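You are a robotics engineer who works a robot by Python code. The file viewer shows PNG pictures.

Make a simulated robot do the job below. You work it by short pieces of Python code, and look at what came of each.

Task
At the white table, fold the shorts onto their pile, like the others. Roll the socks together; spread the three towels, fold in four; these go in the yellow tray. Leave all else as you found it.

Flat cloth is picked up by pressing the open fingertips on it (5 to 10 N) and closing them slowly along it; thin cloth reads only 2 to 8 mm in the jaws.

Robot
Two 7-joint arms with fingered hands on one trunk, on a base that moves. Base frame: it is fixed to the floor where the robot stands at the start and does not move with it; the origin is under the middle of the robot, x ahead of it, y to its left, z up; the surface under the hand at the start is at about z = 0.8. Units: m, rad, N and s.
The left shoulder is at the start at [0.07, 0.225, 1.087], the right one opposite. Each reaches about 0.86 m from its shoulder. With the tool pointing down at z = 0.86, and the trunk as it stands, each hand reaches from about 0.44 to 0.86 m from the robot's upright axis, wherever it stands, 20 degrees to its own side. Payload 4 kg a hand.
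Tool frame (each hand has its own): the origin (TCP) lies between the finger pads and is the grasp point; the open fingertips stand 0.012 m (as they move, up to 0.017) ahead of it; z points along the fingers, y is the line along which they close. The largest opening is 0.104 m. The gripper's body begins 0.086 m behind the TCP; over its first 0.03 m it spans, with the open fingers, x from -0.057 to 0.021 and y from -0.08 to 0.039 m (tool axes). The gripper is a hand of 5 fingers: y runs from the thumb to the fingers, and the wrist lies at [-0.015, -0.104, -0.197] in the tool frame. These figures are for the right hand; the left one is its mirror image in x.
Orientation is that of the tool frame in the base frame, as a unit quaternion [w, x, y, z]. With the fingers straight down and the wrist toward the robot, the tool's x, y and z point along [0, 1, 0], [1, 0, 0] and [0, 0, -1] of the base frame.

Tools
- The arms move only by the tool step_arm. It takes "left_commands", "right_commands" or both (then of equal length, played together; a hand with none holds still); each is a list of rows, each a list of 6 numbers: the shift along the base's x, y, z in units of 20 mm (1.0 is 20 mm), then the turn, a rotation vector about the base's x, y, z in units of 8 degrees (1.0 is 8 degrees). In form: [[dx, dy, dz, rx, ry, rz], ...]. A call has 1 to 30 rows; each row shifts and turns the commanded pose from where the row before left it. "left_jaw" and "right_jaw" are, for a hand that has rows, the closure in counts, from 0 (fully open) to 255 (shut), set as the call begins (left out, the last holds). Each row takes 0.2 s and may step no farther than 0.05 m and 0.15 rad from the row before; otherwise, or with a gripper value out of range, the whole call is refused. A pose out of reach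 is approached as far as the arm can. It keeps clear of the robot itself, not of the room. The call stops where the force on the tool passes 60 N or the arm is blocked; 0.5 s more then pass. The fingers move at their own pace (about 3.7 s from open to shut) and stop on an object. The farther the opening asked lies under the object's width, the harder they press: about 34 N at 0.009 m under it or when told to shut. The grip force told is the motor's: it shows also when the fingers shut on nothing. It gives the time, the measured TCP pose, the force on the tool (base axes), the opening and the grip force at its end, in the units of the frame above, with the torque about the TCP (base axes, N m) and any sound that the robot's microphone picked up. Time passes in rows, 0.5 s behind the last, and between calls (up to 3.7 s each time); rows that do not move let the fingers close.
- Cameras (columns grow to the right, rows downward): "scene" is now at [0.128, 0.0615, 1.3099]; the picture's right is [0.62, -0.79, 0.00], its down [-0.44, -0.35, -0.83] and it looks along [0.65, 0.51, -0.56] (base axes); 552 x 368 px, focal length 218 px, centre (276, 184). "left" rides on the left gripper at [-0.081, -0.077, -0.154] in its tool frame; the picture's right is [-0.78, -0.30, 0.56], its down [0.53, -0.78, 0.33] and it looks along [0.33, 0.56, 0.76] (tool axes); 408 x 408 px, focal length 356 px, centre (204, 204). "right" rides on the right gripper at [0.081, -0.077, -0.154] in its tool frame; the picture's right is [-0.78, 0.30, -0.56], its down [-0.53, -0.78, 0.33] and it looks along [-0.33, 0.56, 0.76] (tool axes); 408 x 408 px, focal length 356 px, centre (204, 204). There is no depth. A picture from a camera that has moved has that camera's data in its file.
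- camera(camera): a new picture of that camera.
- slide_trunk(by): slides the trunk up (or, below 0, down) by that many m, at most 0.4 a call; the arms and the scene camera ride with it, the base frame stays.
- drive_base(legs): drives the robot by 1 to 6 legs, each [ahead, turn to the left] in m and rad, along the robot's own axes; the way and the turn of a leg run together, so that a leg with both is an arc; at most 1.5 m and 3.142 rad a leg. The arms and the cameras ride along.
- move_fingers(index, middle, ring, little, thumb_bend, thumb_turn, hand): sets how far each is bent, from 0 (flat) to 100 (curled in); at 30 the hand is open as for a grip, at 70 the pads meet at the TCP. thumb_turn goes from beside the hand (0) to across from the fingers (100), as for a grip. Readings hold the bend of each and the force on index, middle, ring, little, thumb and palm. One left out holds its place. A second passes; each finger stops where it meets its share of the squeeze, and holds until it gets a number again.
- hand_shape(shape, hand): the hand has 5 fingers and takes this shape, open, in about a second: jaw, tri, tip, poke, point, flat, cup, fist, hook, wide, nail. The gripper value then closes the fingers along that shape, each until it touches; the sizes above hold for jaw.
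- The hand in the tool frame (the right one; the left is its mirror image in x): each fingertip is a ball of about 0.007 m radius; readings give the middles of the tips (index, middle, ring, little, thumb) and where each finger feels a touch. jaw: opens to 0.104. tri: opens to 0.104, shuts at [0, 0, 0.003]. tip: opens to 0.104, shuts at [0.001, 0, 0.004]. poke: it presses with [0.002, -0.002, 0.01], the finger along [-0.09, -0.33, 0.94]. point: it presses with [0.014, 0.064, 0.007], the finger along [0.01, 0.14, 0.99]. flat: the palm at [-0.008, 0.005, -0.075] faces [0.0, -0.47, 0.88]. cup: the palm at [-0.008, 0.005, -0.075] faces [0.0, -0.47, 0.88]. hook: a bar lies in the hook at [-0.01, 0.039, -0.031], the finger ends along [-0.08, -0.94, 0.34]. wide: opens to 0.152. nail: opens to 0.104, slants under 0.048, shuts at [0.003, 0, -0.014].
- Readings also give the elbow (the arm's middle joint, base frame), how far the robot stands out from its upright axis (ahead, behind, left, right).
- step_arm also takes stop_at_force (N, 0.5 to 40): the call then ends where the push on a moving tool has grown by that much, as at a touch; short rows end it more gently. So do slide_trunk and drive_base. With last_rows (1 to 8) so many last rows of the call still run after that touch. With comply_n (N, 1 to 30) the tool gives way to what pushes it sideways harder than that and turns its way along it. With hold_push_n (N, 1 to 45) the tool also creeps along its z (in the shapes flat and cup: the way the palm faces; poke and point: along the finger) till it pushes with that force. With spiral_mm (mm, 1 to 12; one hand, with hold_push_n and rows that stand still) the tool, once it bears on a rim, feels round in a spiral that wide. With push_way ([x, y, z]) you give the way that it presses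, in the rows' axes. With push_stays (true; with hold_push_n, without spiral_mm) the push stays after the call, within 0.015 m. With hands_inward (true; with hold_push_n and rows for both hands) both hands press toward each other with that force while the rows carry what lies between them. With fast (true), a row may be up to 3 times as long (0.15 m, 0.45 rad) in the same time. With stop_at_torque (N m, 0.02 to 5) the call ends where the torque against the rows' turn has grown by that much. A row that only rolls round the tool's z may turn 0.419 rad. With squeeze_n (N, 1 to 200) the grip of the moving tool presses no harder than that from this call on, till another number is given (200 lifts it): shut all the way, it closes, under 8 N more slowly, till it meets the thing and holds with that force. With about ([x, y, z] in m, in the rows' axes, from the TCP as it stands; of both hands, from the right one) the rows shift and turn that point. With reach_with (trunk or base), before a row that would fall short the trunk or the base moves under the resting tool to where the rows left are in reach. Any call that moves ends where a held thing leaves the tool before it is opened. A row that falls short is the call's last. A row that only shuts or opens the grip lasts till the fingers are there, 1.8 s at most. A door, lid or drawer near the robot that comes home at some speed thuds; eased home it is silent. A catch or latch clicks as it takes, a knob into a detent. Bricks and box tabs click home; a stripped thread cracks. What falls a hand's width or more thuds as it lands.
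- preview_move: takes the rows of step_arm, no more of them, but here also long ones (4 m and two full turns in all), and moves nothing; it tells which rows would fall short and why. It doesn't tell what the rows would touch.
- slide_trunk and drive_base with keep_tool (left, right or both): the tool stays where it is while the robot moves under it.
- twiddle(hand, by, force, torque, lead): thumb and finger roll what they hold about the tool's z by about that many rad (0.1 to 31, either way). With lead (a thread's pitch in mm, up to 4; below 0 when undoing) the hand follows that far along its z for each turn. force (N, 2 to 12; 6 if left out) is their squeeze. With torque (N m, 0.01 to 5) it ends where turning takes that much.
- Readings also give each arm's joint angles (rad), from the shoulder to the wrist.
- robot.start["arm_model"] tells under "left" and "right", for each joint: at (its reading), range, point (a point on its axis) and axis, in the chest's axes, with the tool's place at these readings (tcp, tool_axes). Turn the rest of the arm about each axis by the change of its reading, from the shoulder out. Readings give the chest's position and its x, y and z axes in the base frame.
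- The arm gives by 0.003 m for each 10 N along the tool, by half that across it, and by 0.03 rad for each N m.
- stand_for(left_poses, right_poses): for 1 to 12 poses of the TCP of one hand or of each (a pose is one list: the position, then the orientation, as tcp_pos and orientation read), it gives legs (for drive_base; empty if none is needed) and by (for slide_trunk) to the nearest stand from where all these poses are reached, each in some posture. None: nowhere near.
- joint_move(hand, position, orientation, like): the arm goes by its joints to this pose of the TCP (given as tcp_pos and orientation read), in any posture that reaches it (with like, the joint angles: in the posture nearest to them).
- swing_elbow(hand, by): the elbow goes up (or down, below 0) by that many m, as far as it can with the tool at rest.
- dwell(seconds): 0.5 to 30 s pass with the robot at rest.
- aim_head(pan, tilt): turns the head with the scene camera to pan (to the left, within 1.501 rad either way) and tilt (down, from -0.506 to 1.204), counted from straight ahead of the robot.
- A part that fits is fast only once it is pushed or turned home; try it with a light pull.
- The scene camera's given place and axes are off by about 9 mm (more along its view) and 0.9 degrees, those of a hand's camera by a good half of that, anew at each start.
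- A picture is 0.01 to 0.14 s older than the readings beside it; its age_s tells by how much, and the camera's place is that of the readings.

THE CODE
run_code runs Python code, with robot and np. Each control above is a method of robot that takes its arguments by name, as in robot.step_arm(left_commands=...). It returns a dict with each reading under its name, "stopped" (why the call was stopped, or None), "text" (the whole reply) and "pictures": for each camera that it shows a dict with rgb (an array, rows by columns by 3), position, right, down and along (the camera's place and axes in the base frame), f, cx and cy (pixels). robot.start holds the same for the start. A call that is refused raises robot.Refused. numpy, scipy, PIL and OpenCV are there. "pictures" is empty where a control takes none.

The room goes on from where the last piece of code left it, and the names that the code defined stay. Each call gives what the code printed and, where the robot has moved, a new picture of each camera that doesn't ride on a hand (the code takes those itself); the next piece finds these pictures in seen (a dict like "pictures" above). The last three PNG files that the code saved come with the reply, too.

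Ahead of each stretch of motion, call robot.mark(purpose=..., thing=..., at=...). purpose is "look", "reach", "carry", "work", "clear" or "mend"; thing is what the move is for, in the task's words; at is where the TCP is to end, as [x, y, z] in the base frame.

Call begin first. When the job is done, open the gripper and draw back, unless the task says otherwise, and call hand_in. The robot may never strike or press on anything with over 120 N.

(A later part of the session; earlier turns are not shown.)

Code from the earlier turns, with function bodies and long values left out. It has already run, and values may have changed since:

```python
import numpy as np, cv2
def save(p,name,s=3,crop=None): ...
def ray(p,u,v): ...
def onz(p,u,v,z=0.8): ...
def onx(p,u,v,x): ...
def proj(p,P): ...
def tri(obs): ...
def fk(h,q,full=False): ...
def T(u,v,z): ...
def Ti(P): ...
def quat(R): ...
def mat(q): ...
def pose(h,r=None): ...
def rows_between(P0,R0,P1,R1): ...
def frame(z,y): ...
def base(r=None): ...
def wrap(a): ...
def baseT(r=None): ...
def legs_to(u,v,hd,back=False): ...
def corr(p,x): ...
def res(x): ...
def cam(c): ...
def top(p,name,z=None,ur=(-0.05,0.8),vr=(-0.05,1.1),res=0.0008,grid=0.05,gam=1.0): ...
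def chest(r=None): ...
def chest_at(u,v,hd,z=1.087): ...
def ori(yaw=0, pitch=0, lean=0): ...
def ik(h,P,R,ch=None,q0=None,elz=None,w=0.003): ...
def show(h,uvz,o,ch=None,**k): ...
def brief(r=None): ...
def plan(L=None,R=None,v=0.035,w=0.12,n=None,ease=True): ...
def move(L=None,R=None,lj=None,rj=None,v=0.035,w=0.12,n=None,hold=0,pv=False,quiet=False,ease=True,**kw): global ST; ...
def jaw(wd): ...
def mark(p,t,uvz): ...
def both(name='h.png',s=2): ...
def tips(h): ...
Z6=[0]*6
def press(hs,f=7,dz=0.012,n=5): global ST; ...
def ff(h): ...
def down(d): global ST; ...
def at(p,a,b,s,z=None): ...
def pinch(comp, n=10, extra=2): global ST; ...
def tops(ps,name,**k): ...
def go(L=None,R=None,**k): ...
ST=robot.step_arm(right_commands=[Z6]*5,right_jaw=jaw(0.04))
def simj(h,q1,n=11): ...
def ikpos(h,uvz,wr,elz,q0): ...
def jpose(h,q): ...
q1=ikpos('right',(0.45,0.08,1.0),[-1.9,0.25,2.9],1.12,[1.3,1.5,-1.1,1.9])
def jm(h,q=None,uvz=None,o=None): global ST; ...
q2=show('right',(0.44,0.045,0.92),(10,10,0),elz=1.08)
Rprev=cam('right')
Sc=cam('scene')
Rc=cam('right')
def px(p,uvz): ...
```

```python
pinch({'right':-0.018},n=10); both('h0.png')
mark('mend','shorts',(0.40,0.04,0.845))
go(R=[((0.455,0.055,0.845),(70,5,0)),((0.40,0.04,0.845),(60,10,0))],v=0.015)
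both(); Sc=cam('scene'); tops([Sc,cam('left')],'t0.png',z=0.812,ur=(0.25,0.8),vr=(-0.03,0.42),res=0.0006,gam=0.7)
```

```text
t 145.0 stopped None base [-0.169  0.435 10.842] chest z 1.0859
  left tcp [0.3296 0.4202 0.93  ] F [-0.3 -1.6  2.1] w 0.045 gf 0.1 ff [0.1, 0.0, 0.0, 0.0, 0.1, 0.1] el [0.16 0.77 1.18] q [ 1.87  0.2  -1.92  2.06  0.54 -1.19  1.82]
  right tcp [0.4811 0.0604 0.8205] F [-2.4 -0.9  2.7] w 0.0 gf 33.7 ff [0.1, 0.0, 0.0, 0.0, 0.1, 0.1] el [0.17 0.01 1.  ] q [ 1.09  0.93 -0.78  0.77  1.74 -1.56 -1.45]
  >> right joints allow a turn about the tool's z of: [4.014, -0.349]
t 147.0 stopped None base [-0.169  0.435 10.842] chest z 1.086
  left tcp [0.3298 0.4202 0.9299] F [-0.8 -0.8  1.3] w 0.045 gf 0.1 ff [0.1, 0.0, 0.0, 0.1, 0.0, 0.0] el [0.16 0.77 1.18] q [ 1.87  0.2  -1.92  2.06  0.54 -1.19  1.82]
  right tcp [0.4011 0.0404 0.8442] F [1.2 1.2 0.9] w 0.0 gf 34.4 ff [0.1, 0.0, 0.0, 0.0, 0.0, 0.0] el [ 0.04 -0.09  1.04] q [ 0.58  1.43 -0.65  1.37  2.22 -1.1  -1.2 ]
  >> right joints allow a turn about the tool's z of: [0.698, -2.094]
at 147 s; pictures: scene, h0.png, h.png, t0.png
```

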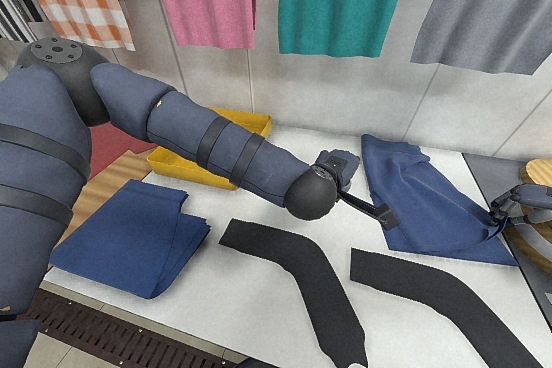

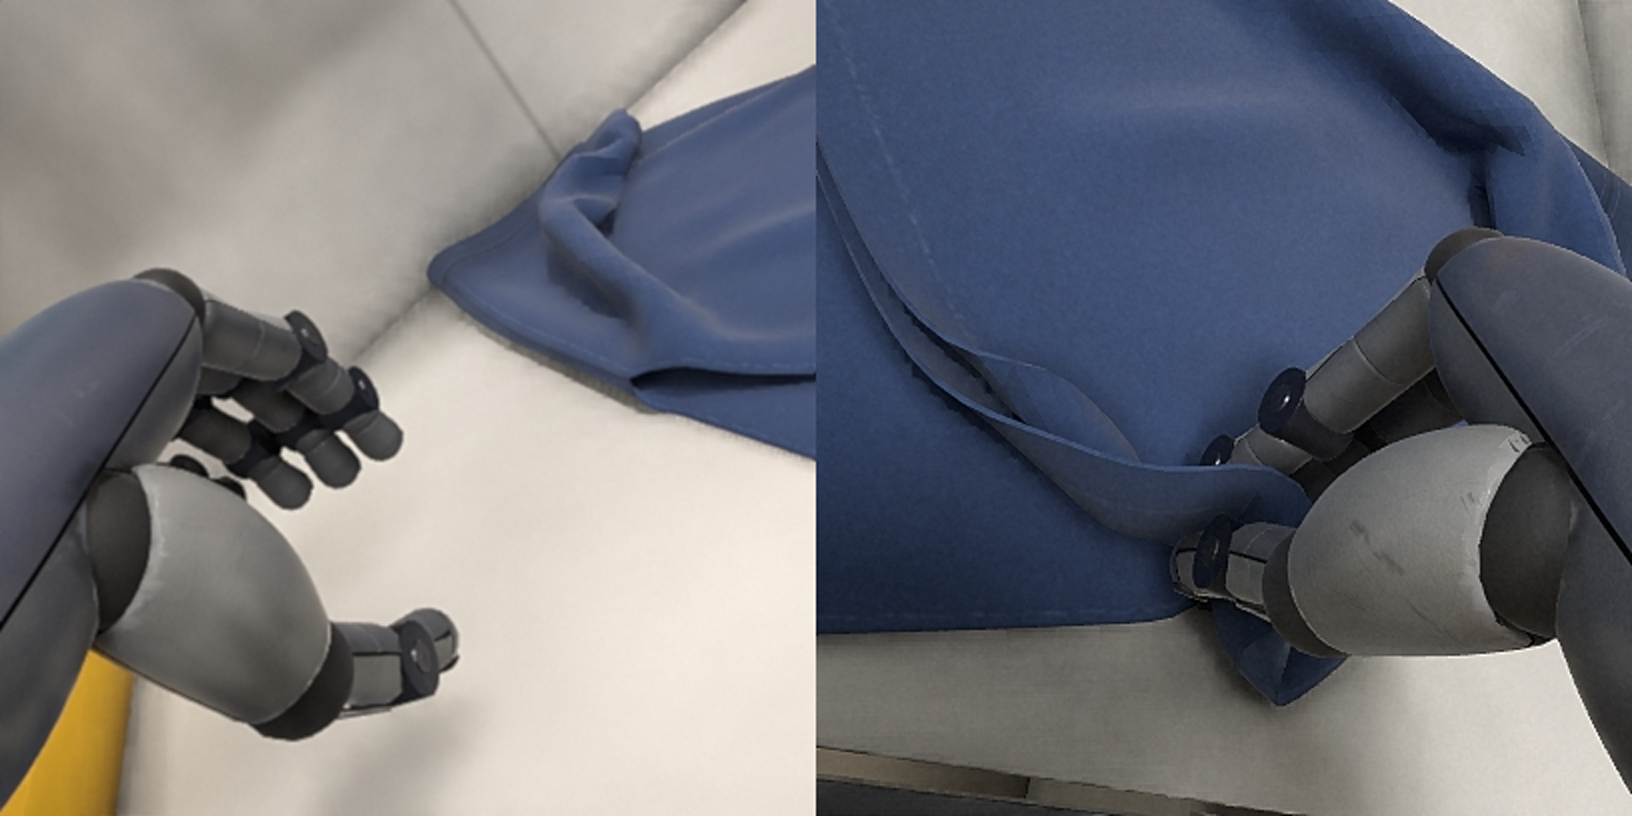

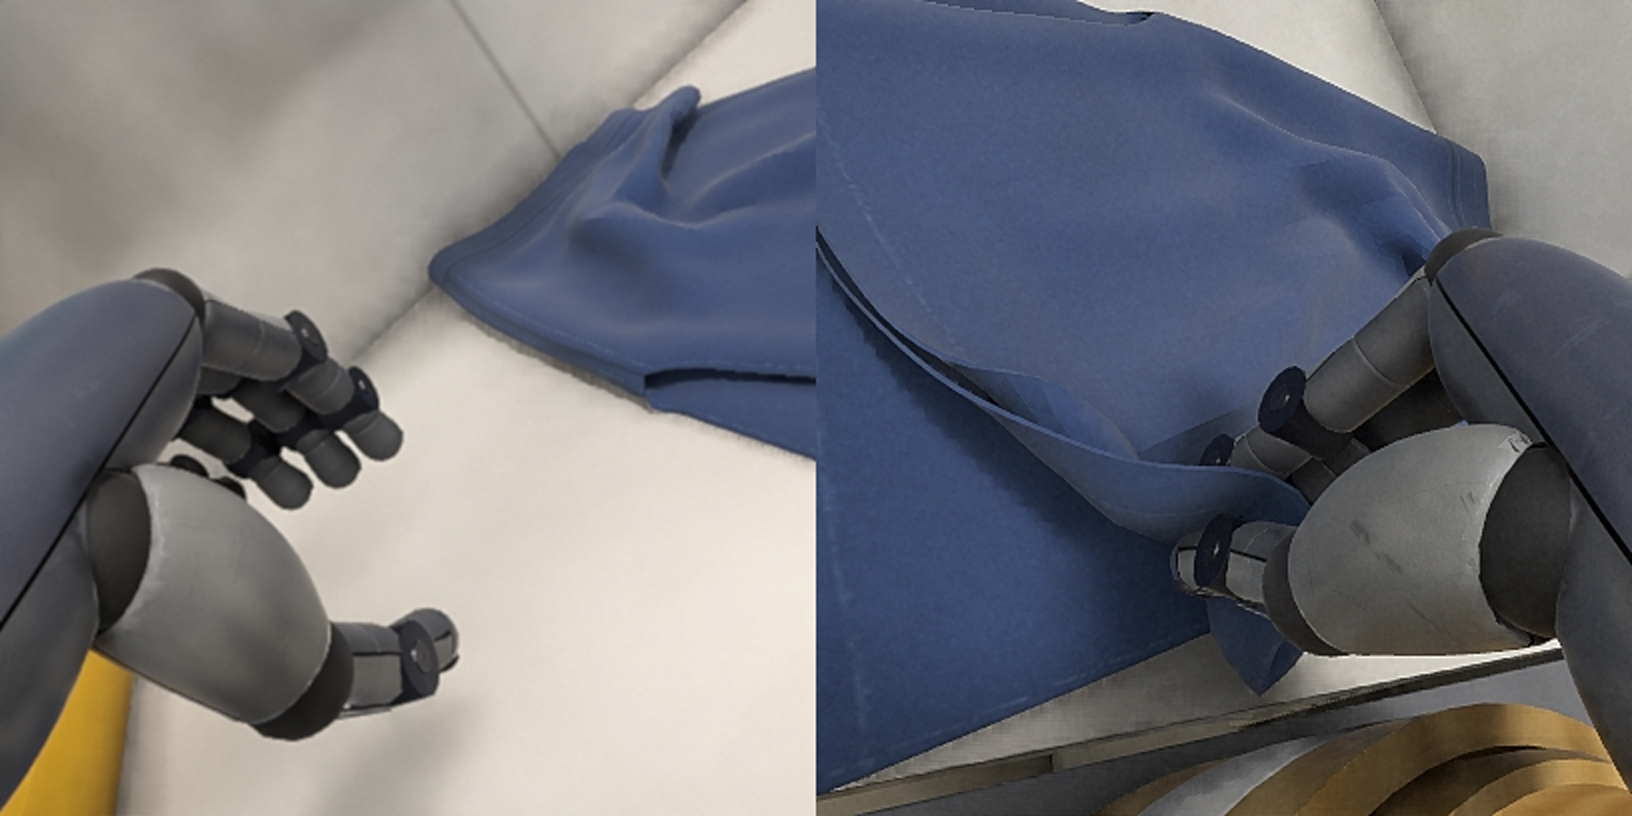

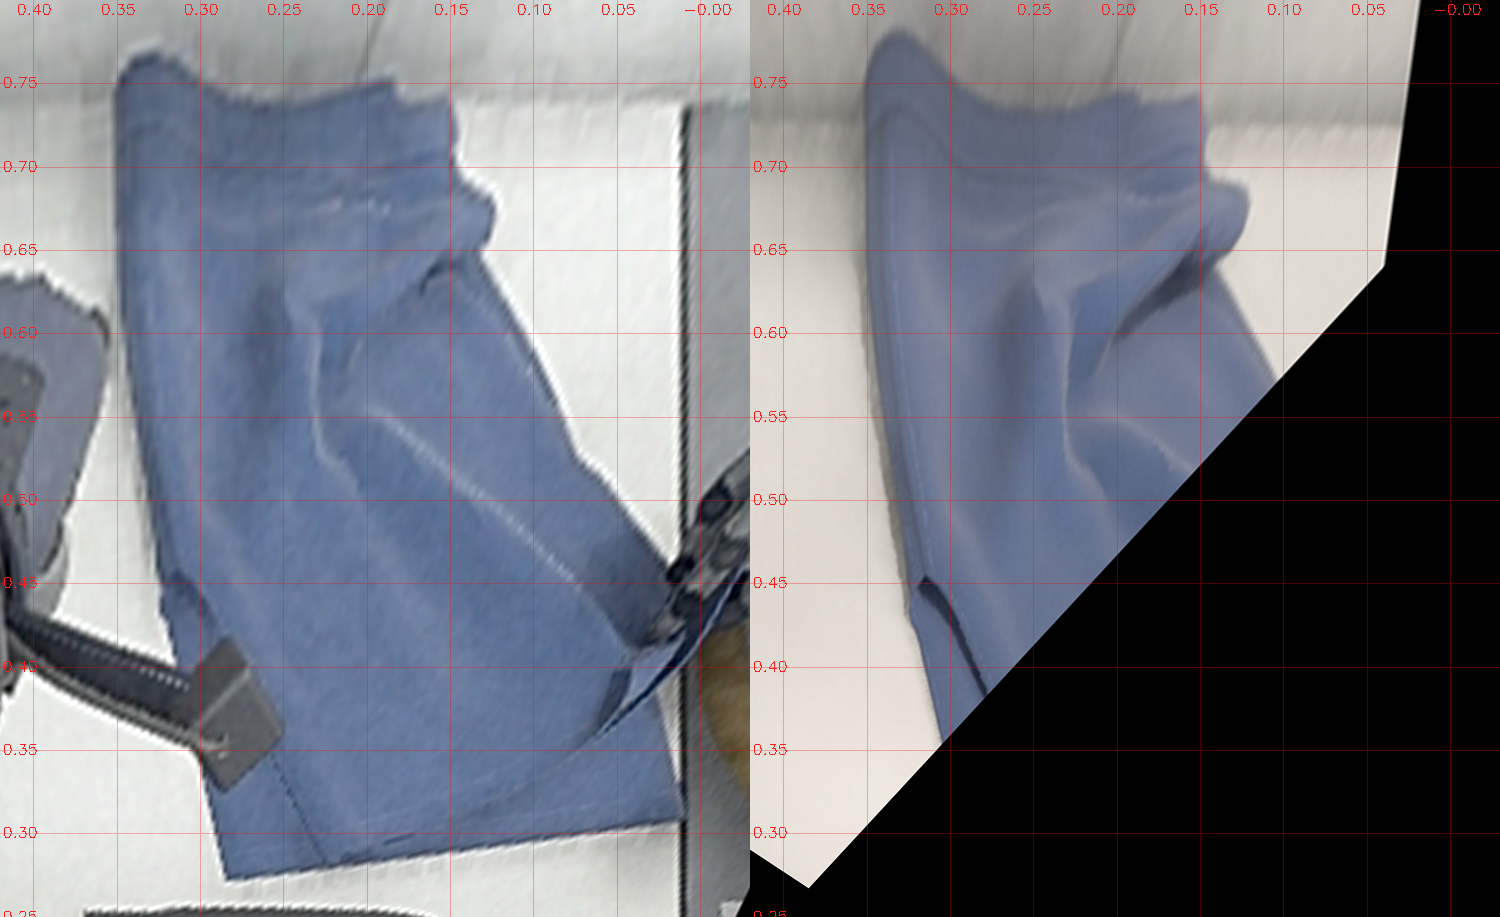

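```python
mark('mend','shorts',(0.315,0.065,0.845))
go(R=[((0.355,0.05,0.85),(55,20,0)),((0.312,0.066,0.845),(50,35,0))],v=0.015,w=0.09)
both(); Sc=cam('scene'); tops([Sc,cam('left')],'t0.png',z=0.812,ur=(0.22,0.8),vr=(-0.03,0.42),res=0.0006,gam=0.7)
```

```text
t 149.4 stopped None base [-0.169  0.435 10.842] chest z 1.0849
  left tcp [0.33   0.42   0.9297] F [-0.4 -0.3  1.2] w 0.045 gf 0.0 ff [0.0, 0.0, 0.1, 0.0, 0.0, 0.1] el [0.16 0.77 1.17] q [ 1.87  0.2  -1.92  2.06  0.54 -1.19  1.82]
  right tcp [0.3126 0.0651 0.8443] F [1.7 2.6 2.6] w 0.0 gf 33.5 ff [0.0, 0.1, 0.1, 0.0, 0.0, 0.0] el [-0.09 -0.1   1.05] q [ 1.82  1.91 -2.17  1.77  2.87 -0.74 -1.72]
  >> right joints allow a turn about the tool's z of: [1.222, -2.269]
at 150 s; pictures: scene, h.png, t0.png
```

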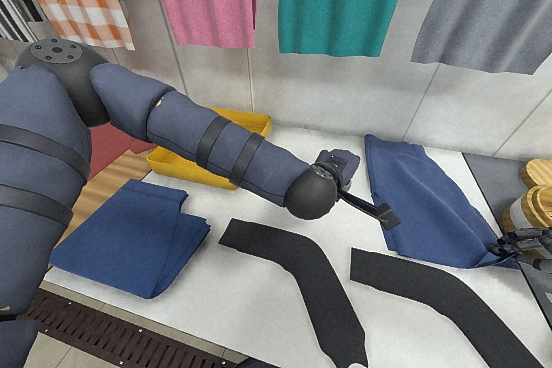

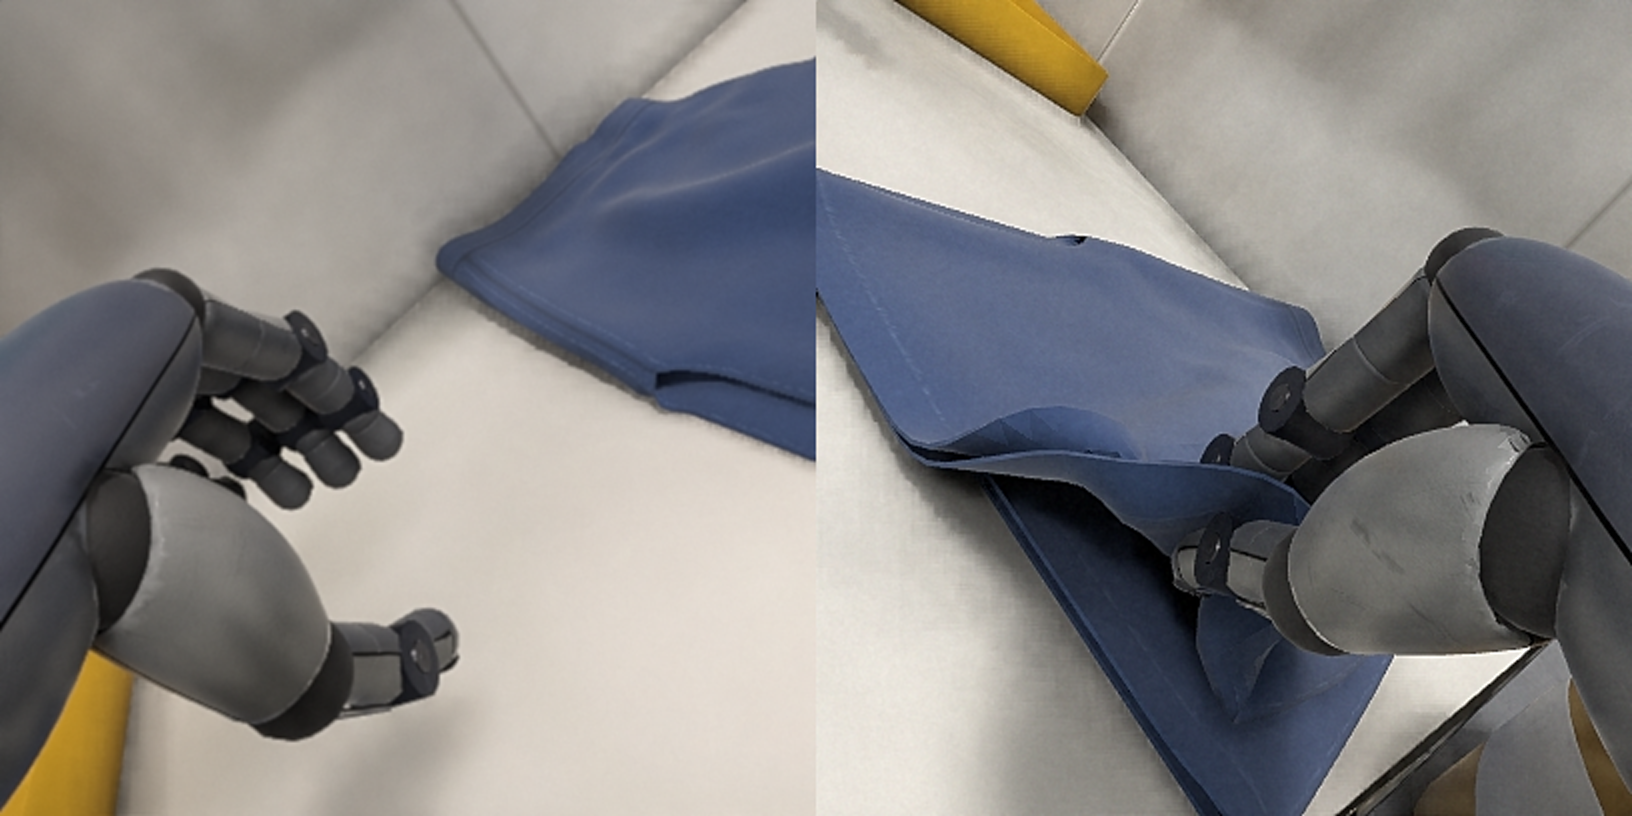

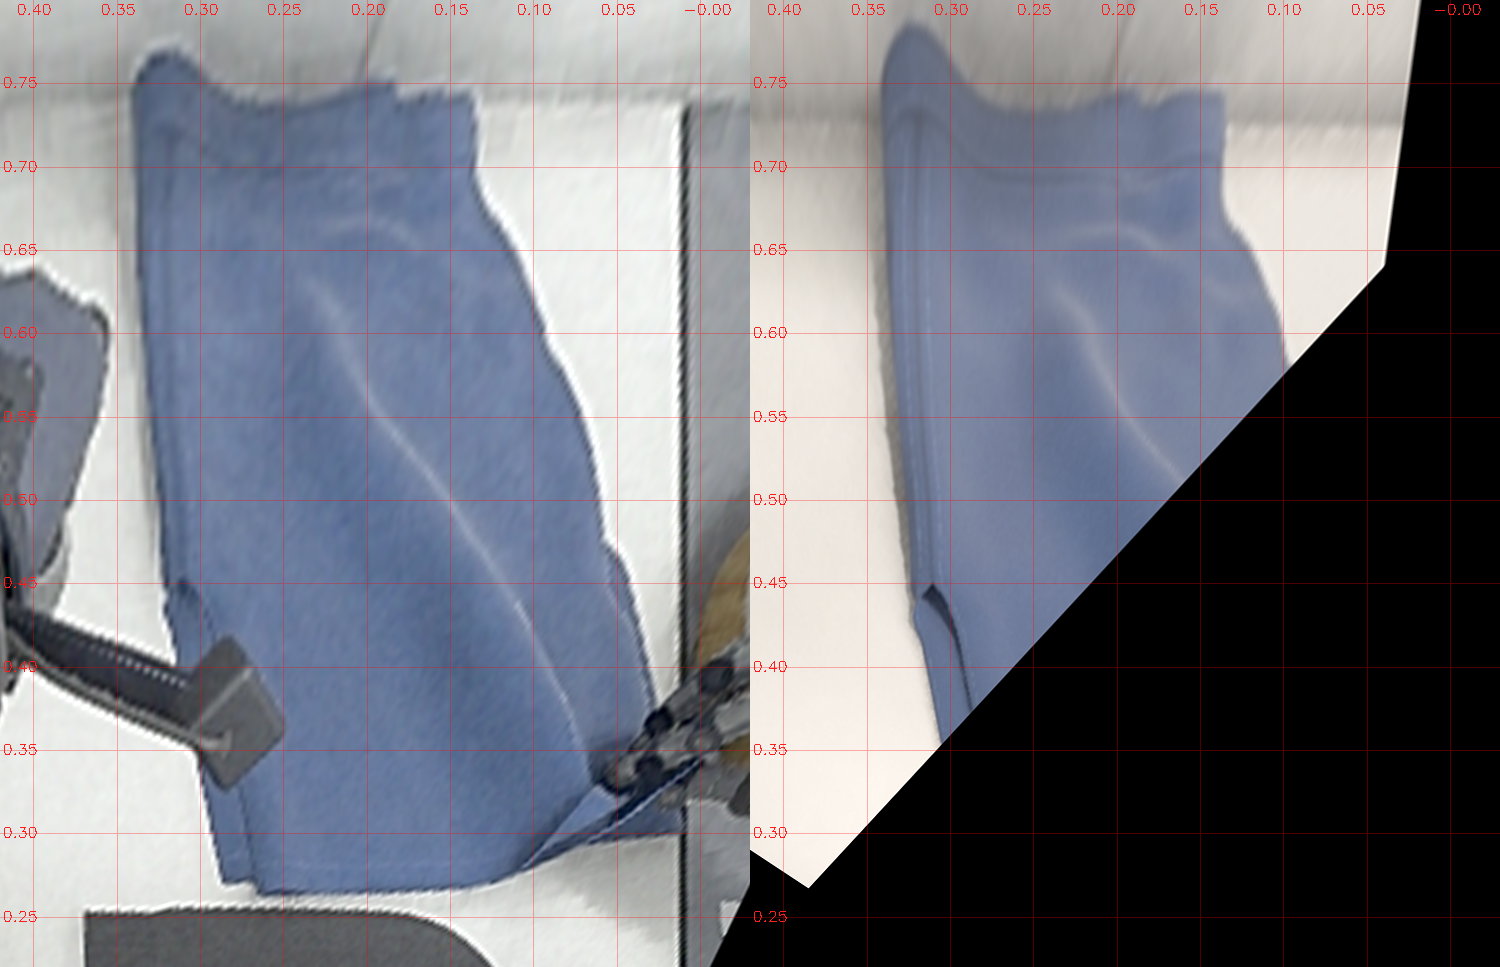

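```python
mark('clear','shorts',(0.38,0.07,0.93))
ST=robot.step_arm(right_commands=[Z6]*4,right_jaw=jaw(0.035))
go(R=[((0.285,0.025,0.835),(45,25,0)),((0.27,0.0,0.84),(40,15,0)),((0.29,0.02,0.90),(25,5,0)),((0.38,0.07,0.93),(5,0,0))],v=0.025,rj=jaw(0.05))
both(); Sc=cam('scene'); tops([Sc,cam('right')],'t0.png',z=0.812,ur=(0.22,0.8),vr=(-0.03,0.42),res=0.0006,gam=0.7)
```

```text
t 154.8 stopped None base [-0.169  0.435 10.842] chest z 1.0864
  left tcp [0.3297 0.4201 0.93  ] F [-1.1 -0.9  1.7] w 0.045 gf 0.1 ff [0.1, 0.0, 0.1, 0.0, 0.1, 0.0] el [0.16 0.77 1.17] q [ 1.87  0.2  -1.92  2.06  0.54 -1.19  1.82]
  right tcp [0.3801 0.0699 0.9302] F [-1.5 -0.1  2.5] w 0.0502 gf 0.1 ff [0.1, 0.0, 0.0, 0.0, 0.0, 0.1] el [ 0.01 -0.1   1.09] q [ 0.94  1.6  -0.83  1.96  1.32 -1.1   0.53]
  >> right joints allow a turn about the tool's z of: [1.222, -3.142]
at 155 s; pictures: scene, h.png, t0.png
```

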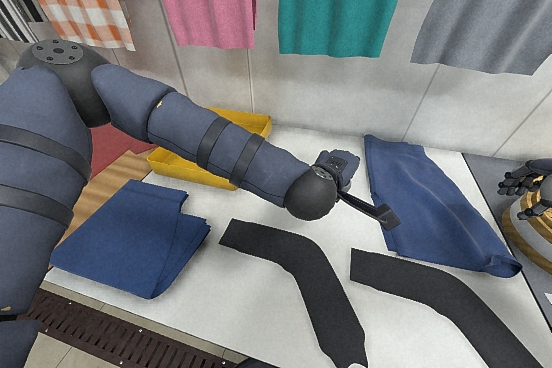

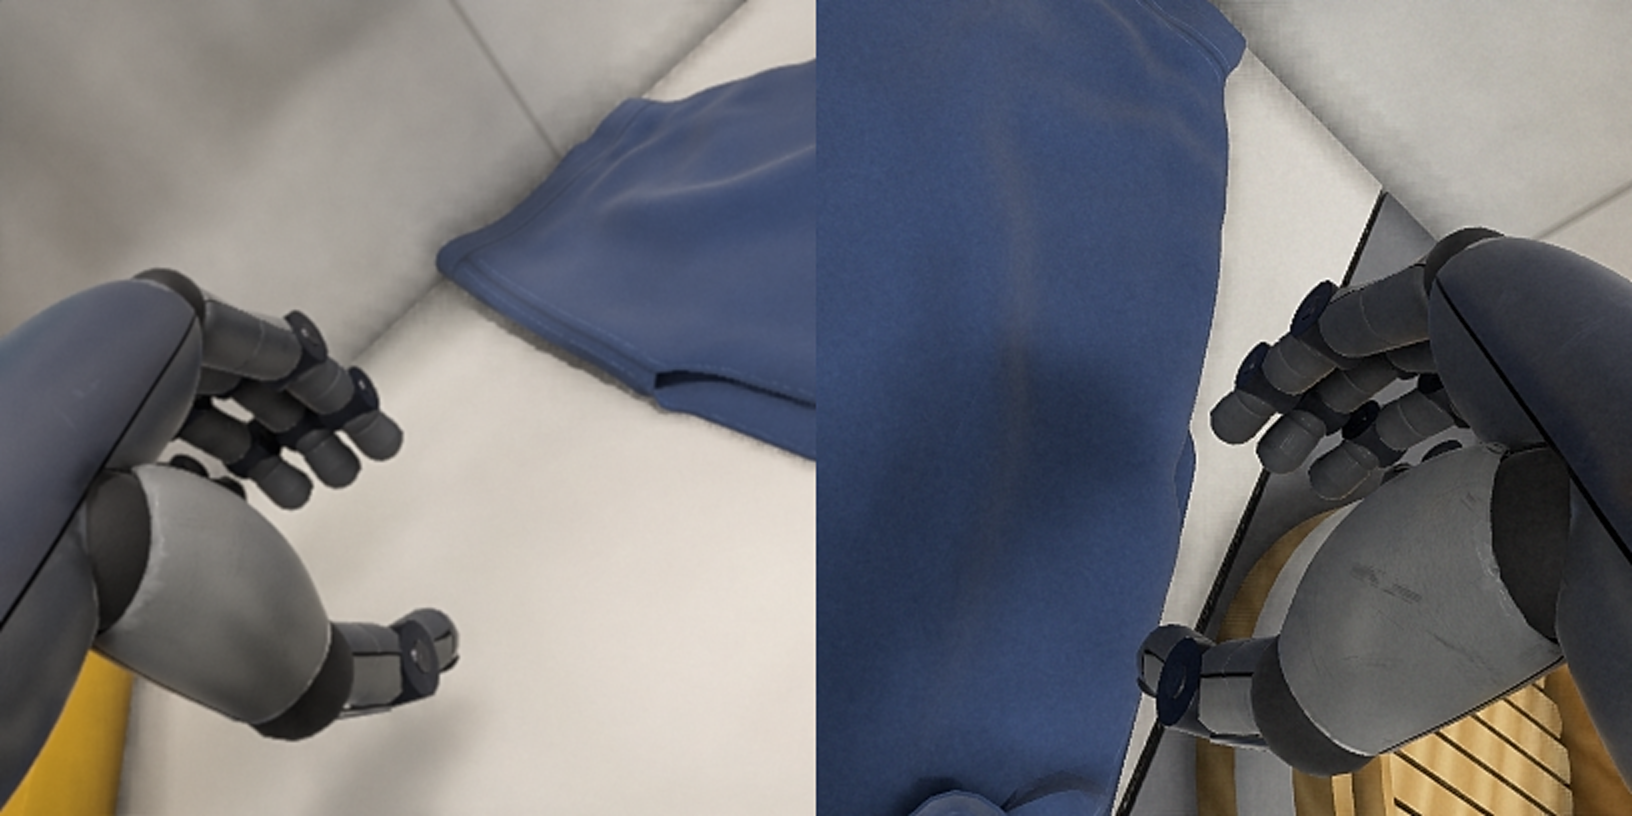

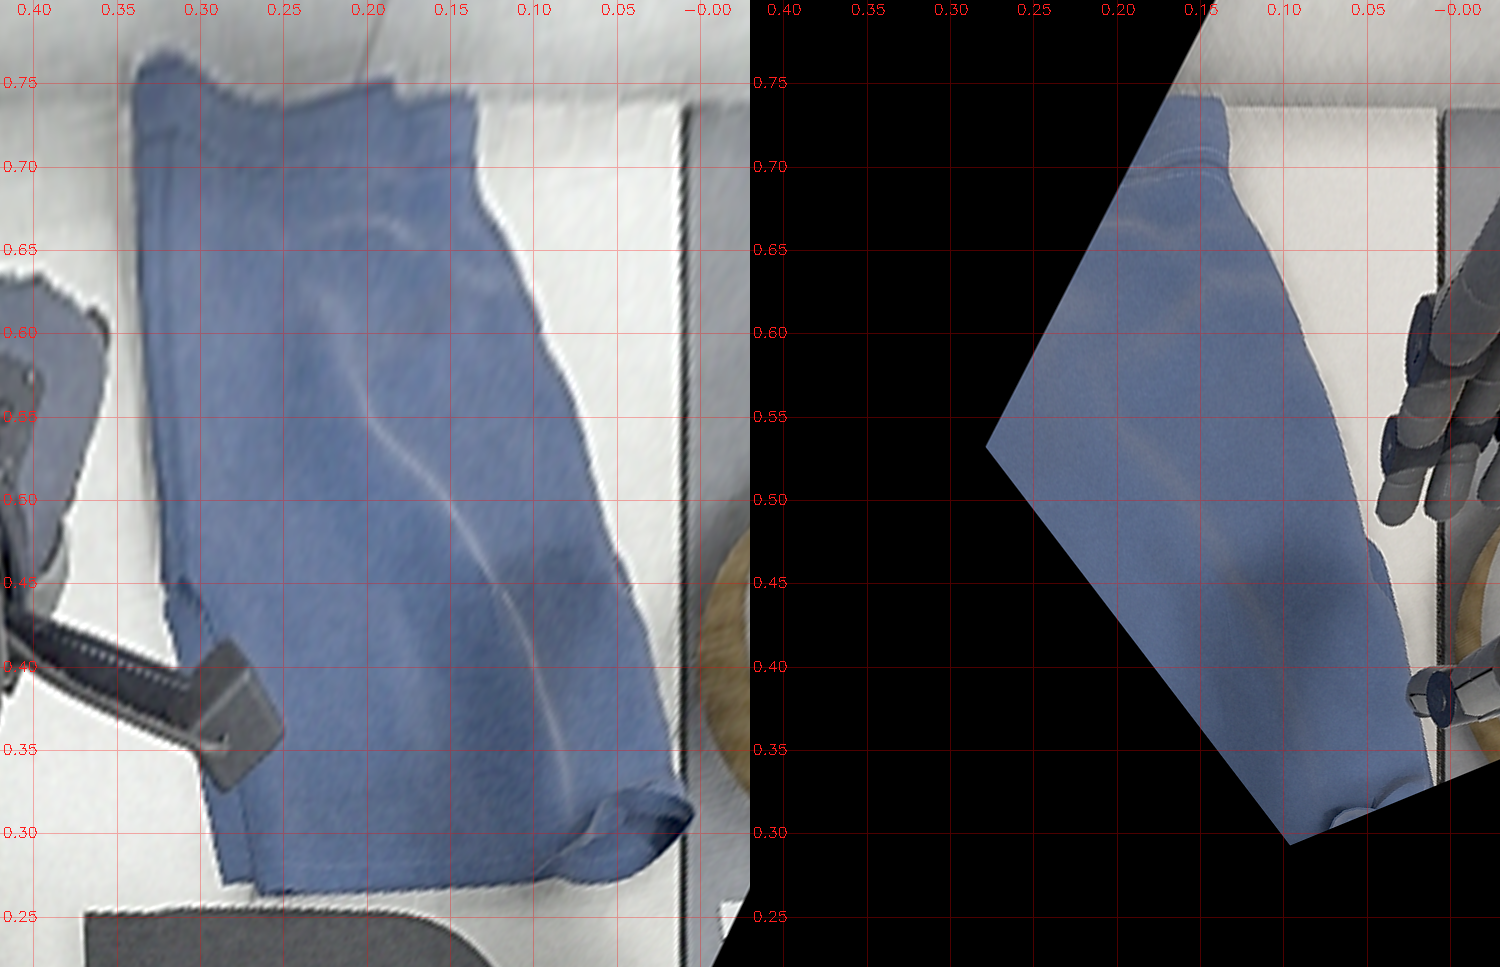

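```python
mark('reach','shorts',(0.49,0.285,0.813))
ST=robot.drive_base(legs=[[0,float(np.radians(-19))]]); brief()
Lw=[((0.45,0.29,0.88),(-12,5,3)),((0.492,0.287,0.83),(-13,2,3))]
Rw=[((0.42,0.07,0.92),(12,2,-3)),((0.503,0.098,0.83),(17,2,-3))]
go(Lw,Rw,lj=jaw(0.066),rj=jaw(0.066),v=0.03)
print(tips('left').round(3),tips('right').round(3)); both()
```

```text
t 156.8 stopped None base [-0.17   0.435 -8.696] chest z 1.0879
  left tcp [0.2982 0.2553 0.9298] F [-1.5 -0.8  0.3] w 0.045 gf 0.0 ff [0.1, 0.1, 0.1, 0.0, 0.0, 0.0] el [0.25 0.65 1.17] q [ 1.87  0.21 -1.92  2.08  0.53 -1.2   1.82]
  right tcp [ 0.2305 -0.0912  0.9292] F [-2.5 -1.1  3.7] w 0.0502 gf 0.0 ff [0.0, 0.0, 0.0, 0.0, 0.1, 0.0] el [-0.18 -0.13  1.1 ] q [ 0.94  1.61 -0.83  1.99  1.31 -1.1   0.55]
t 160.8 stopped None base [-0.17   0.435 -8.696] chest z 1.088
  left tcp [0.4918 0.2882 0.8302] F [-0.4  0.4  0. ] w 0.0645 gf 0.0 ff [0.1, 0.1, 0.0, 0.0, 0.1, 0.0] el [0.26 0.61 1.11] q [ 1.66  0.09 -1.94  1.18  1.12 -0.92  1.31]
  right tcp [0.5029 0.0987 0.8305] F [-3.3  1.7  2.5] w 0.0648 gf 0.0 ff [0.0, 0.0, 0.0, 0.0, 0.0, 0.0] el [ 0.1  -0.01  0.98] q [ 1.14  0.59 -0.94  1.11  1.18 -1.06 -0.08]
  >> left joints allow a turn about the tool's z of: [1.396, -1.047]
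  >> right joints allow a turn about the tool's z of: [1.92, -0.698]
[[0.53  0.273 0.827]
 [0.534 0.289 0.827]
 [0.538 0.306 0.83 ]
 [0.539 0.32  0.841]
 [0.452 0.297 0.826]] [[0.54  0.115 0.828]
 [0.544 0.099 0.829]
 [0.549 0.084 0.83 ]
 [0.555 0.068 0.841]
 [0.464 0.087 0.826]]
at 161 s; pictures: scene, h.png
```

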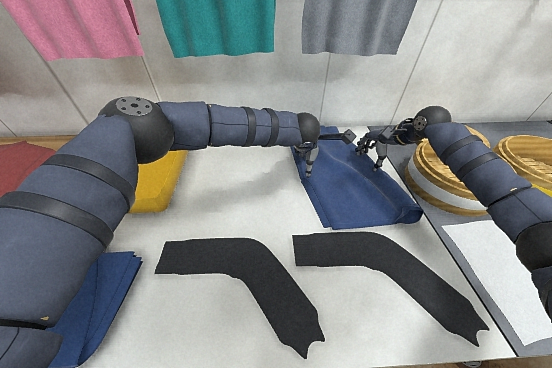

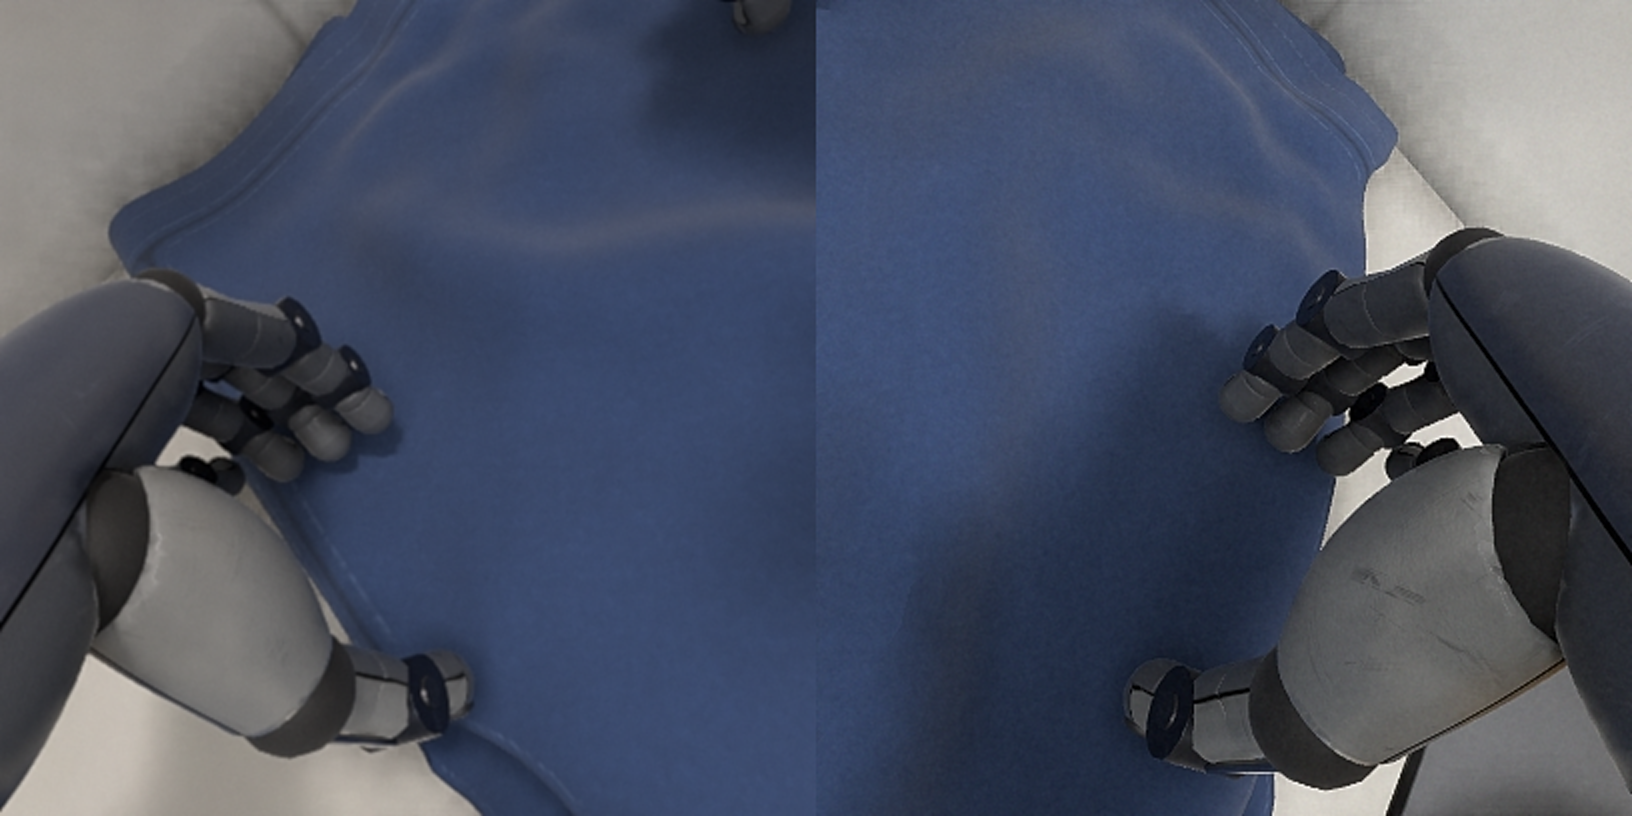

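```python
go([((0.495,0.282,0.822),None),((0.495,0.282,0.8065),None)],[((0.505,0.105,0.822),None),((0.505,0.105,0.8055),None)],v=0.007)
```

```text
t 162.3 stopped None base [-0.17   0.435 -8.696] chest z 1.0883
  left tcp [0.494  0.2816 0.8154] F [-0.2 -0.7 12.1] w 0.0639 gf 0.1 ff [0.1, 0.1, 0.1, 0.0, 0.0, 0.0] el [0.26 0.6  1.09] q [ 1.61  0.06 -1.94  1.12  1.11 -0.9   1.29]
  right tcp [0.5043 0.1055 0.8157] F [-1.7 -2.3 15.5] w 0.0673 gf 0.0 ff [0.0, 0.0, 0.0, 0.0, 0.0, 0.0] el [0.1  0.   0.97] q [ 1.12  0.56 -0.94  1.08  1.17 -1.03 -0.08]
  >> left joints allow a turn about the tool's z of: [1.396, -0.873]
  >> right joints allow a turn about the tool's z of: [1.92, -0.698]
at 162 s; pictures: scene
```

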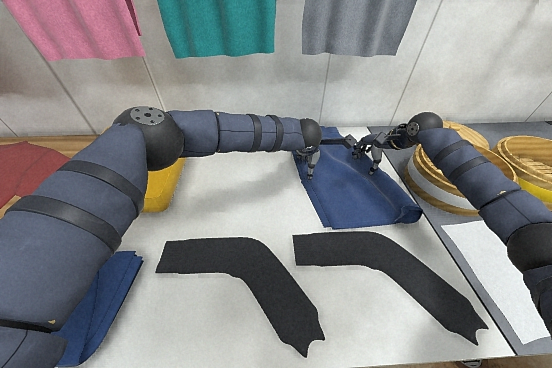

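```python
mark('work','shorts',(0.495,0.282,0.815))
rows=[[0,0,0.125,0,0,0]]+[Z6]*12
ST=robot.step_arm(left_commands=rows,right_commands=rows,left_jaw=255,right_jaw=255); brief(); both('h0.png')
mark('work','shorts',(0.475,0.282,0.95))
go([((0.495,0.282,0.86),None),((0.475,0.282,0.957),(-11,2,3))],[((0.505,0.105,0.86),None),((0.48,0.103,0.957),(13,2,-3))],v=0.02)
both(); save(cam('scene'),'s0.png',6,crop=(240,40,480,260))
```

```text
t 165.4 stopped None base [-0.17   0.435 -8.696] chest z 1.088
  left tcp [0.4934 0.2811 0.8158] F [-1.4 -1.3  8.8] w 0.0183 gf 30.3 ff [0.0, 0.0, 0.0, 0.1, 0.1, 0.1] el [0.26 0.6  1.09] q [ 1.61  0.06 -1.94  1.12  1.11 -0.91  1.28]
  right tcp [0.5038 0.1067 0.8157] F [-2.5  0.6 11.4] w 0.004 gf 34.0 ff [0.0, 0.0, 0.0, 0.1, 0.0, 0.1] el [ 0.1  -0.    0.97] q [ 1.12  0.56 -0.94  1.09  1.16 -1.03 -0.08]
  >> left joints allow a turn about the tool's z of: [1.396, -0.873]
  >> right joints allow a turn about the tool's z of: [1.92, -0.698]
t 168.4 stopped None base [-0.17   0.435 -8.696] chest z 1.0879
  left tcp [0.4766 0.2821 0.9508] F [ 0.5 -3.6 -1.4] w 0.0 gf 33.6 ff [0.1, 0.0, 0.0, 0.0, 0.0, 0.1] el [0.25 0.61 1.17] q [ 1.85  0.1  -1.84  1.24  1.29 -1.11  1.24]
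  right tcp [0.4809 0.102  0.9494] F [-1.6  4.6  0.4] w 0.0 gf 33.9 ff [0.1, 0.0, 0.0, 0.0, 0.0, 0.0] el [ 0.1  -0.03  1.03] q [ 1.31  0.65 -0.92  1.28  1.18 -1.28  0.12]
  >> left joints allow a turn about the tool's z of: [1.571, -1.047]
  >> right joints allow a turn about the tool's z of: [2.094, -1.047]
at 169 s; pictures: scene, h0.png, h.png, s0.png
```

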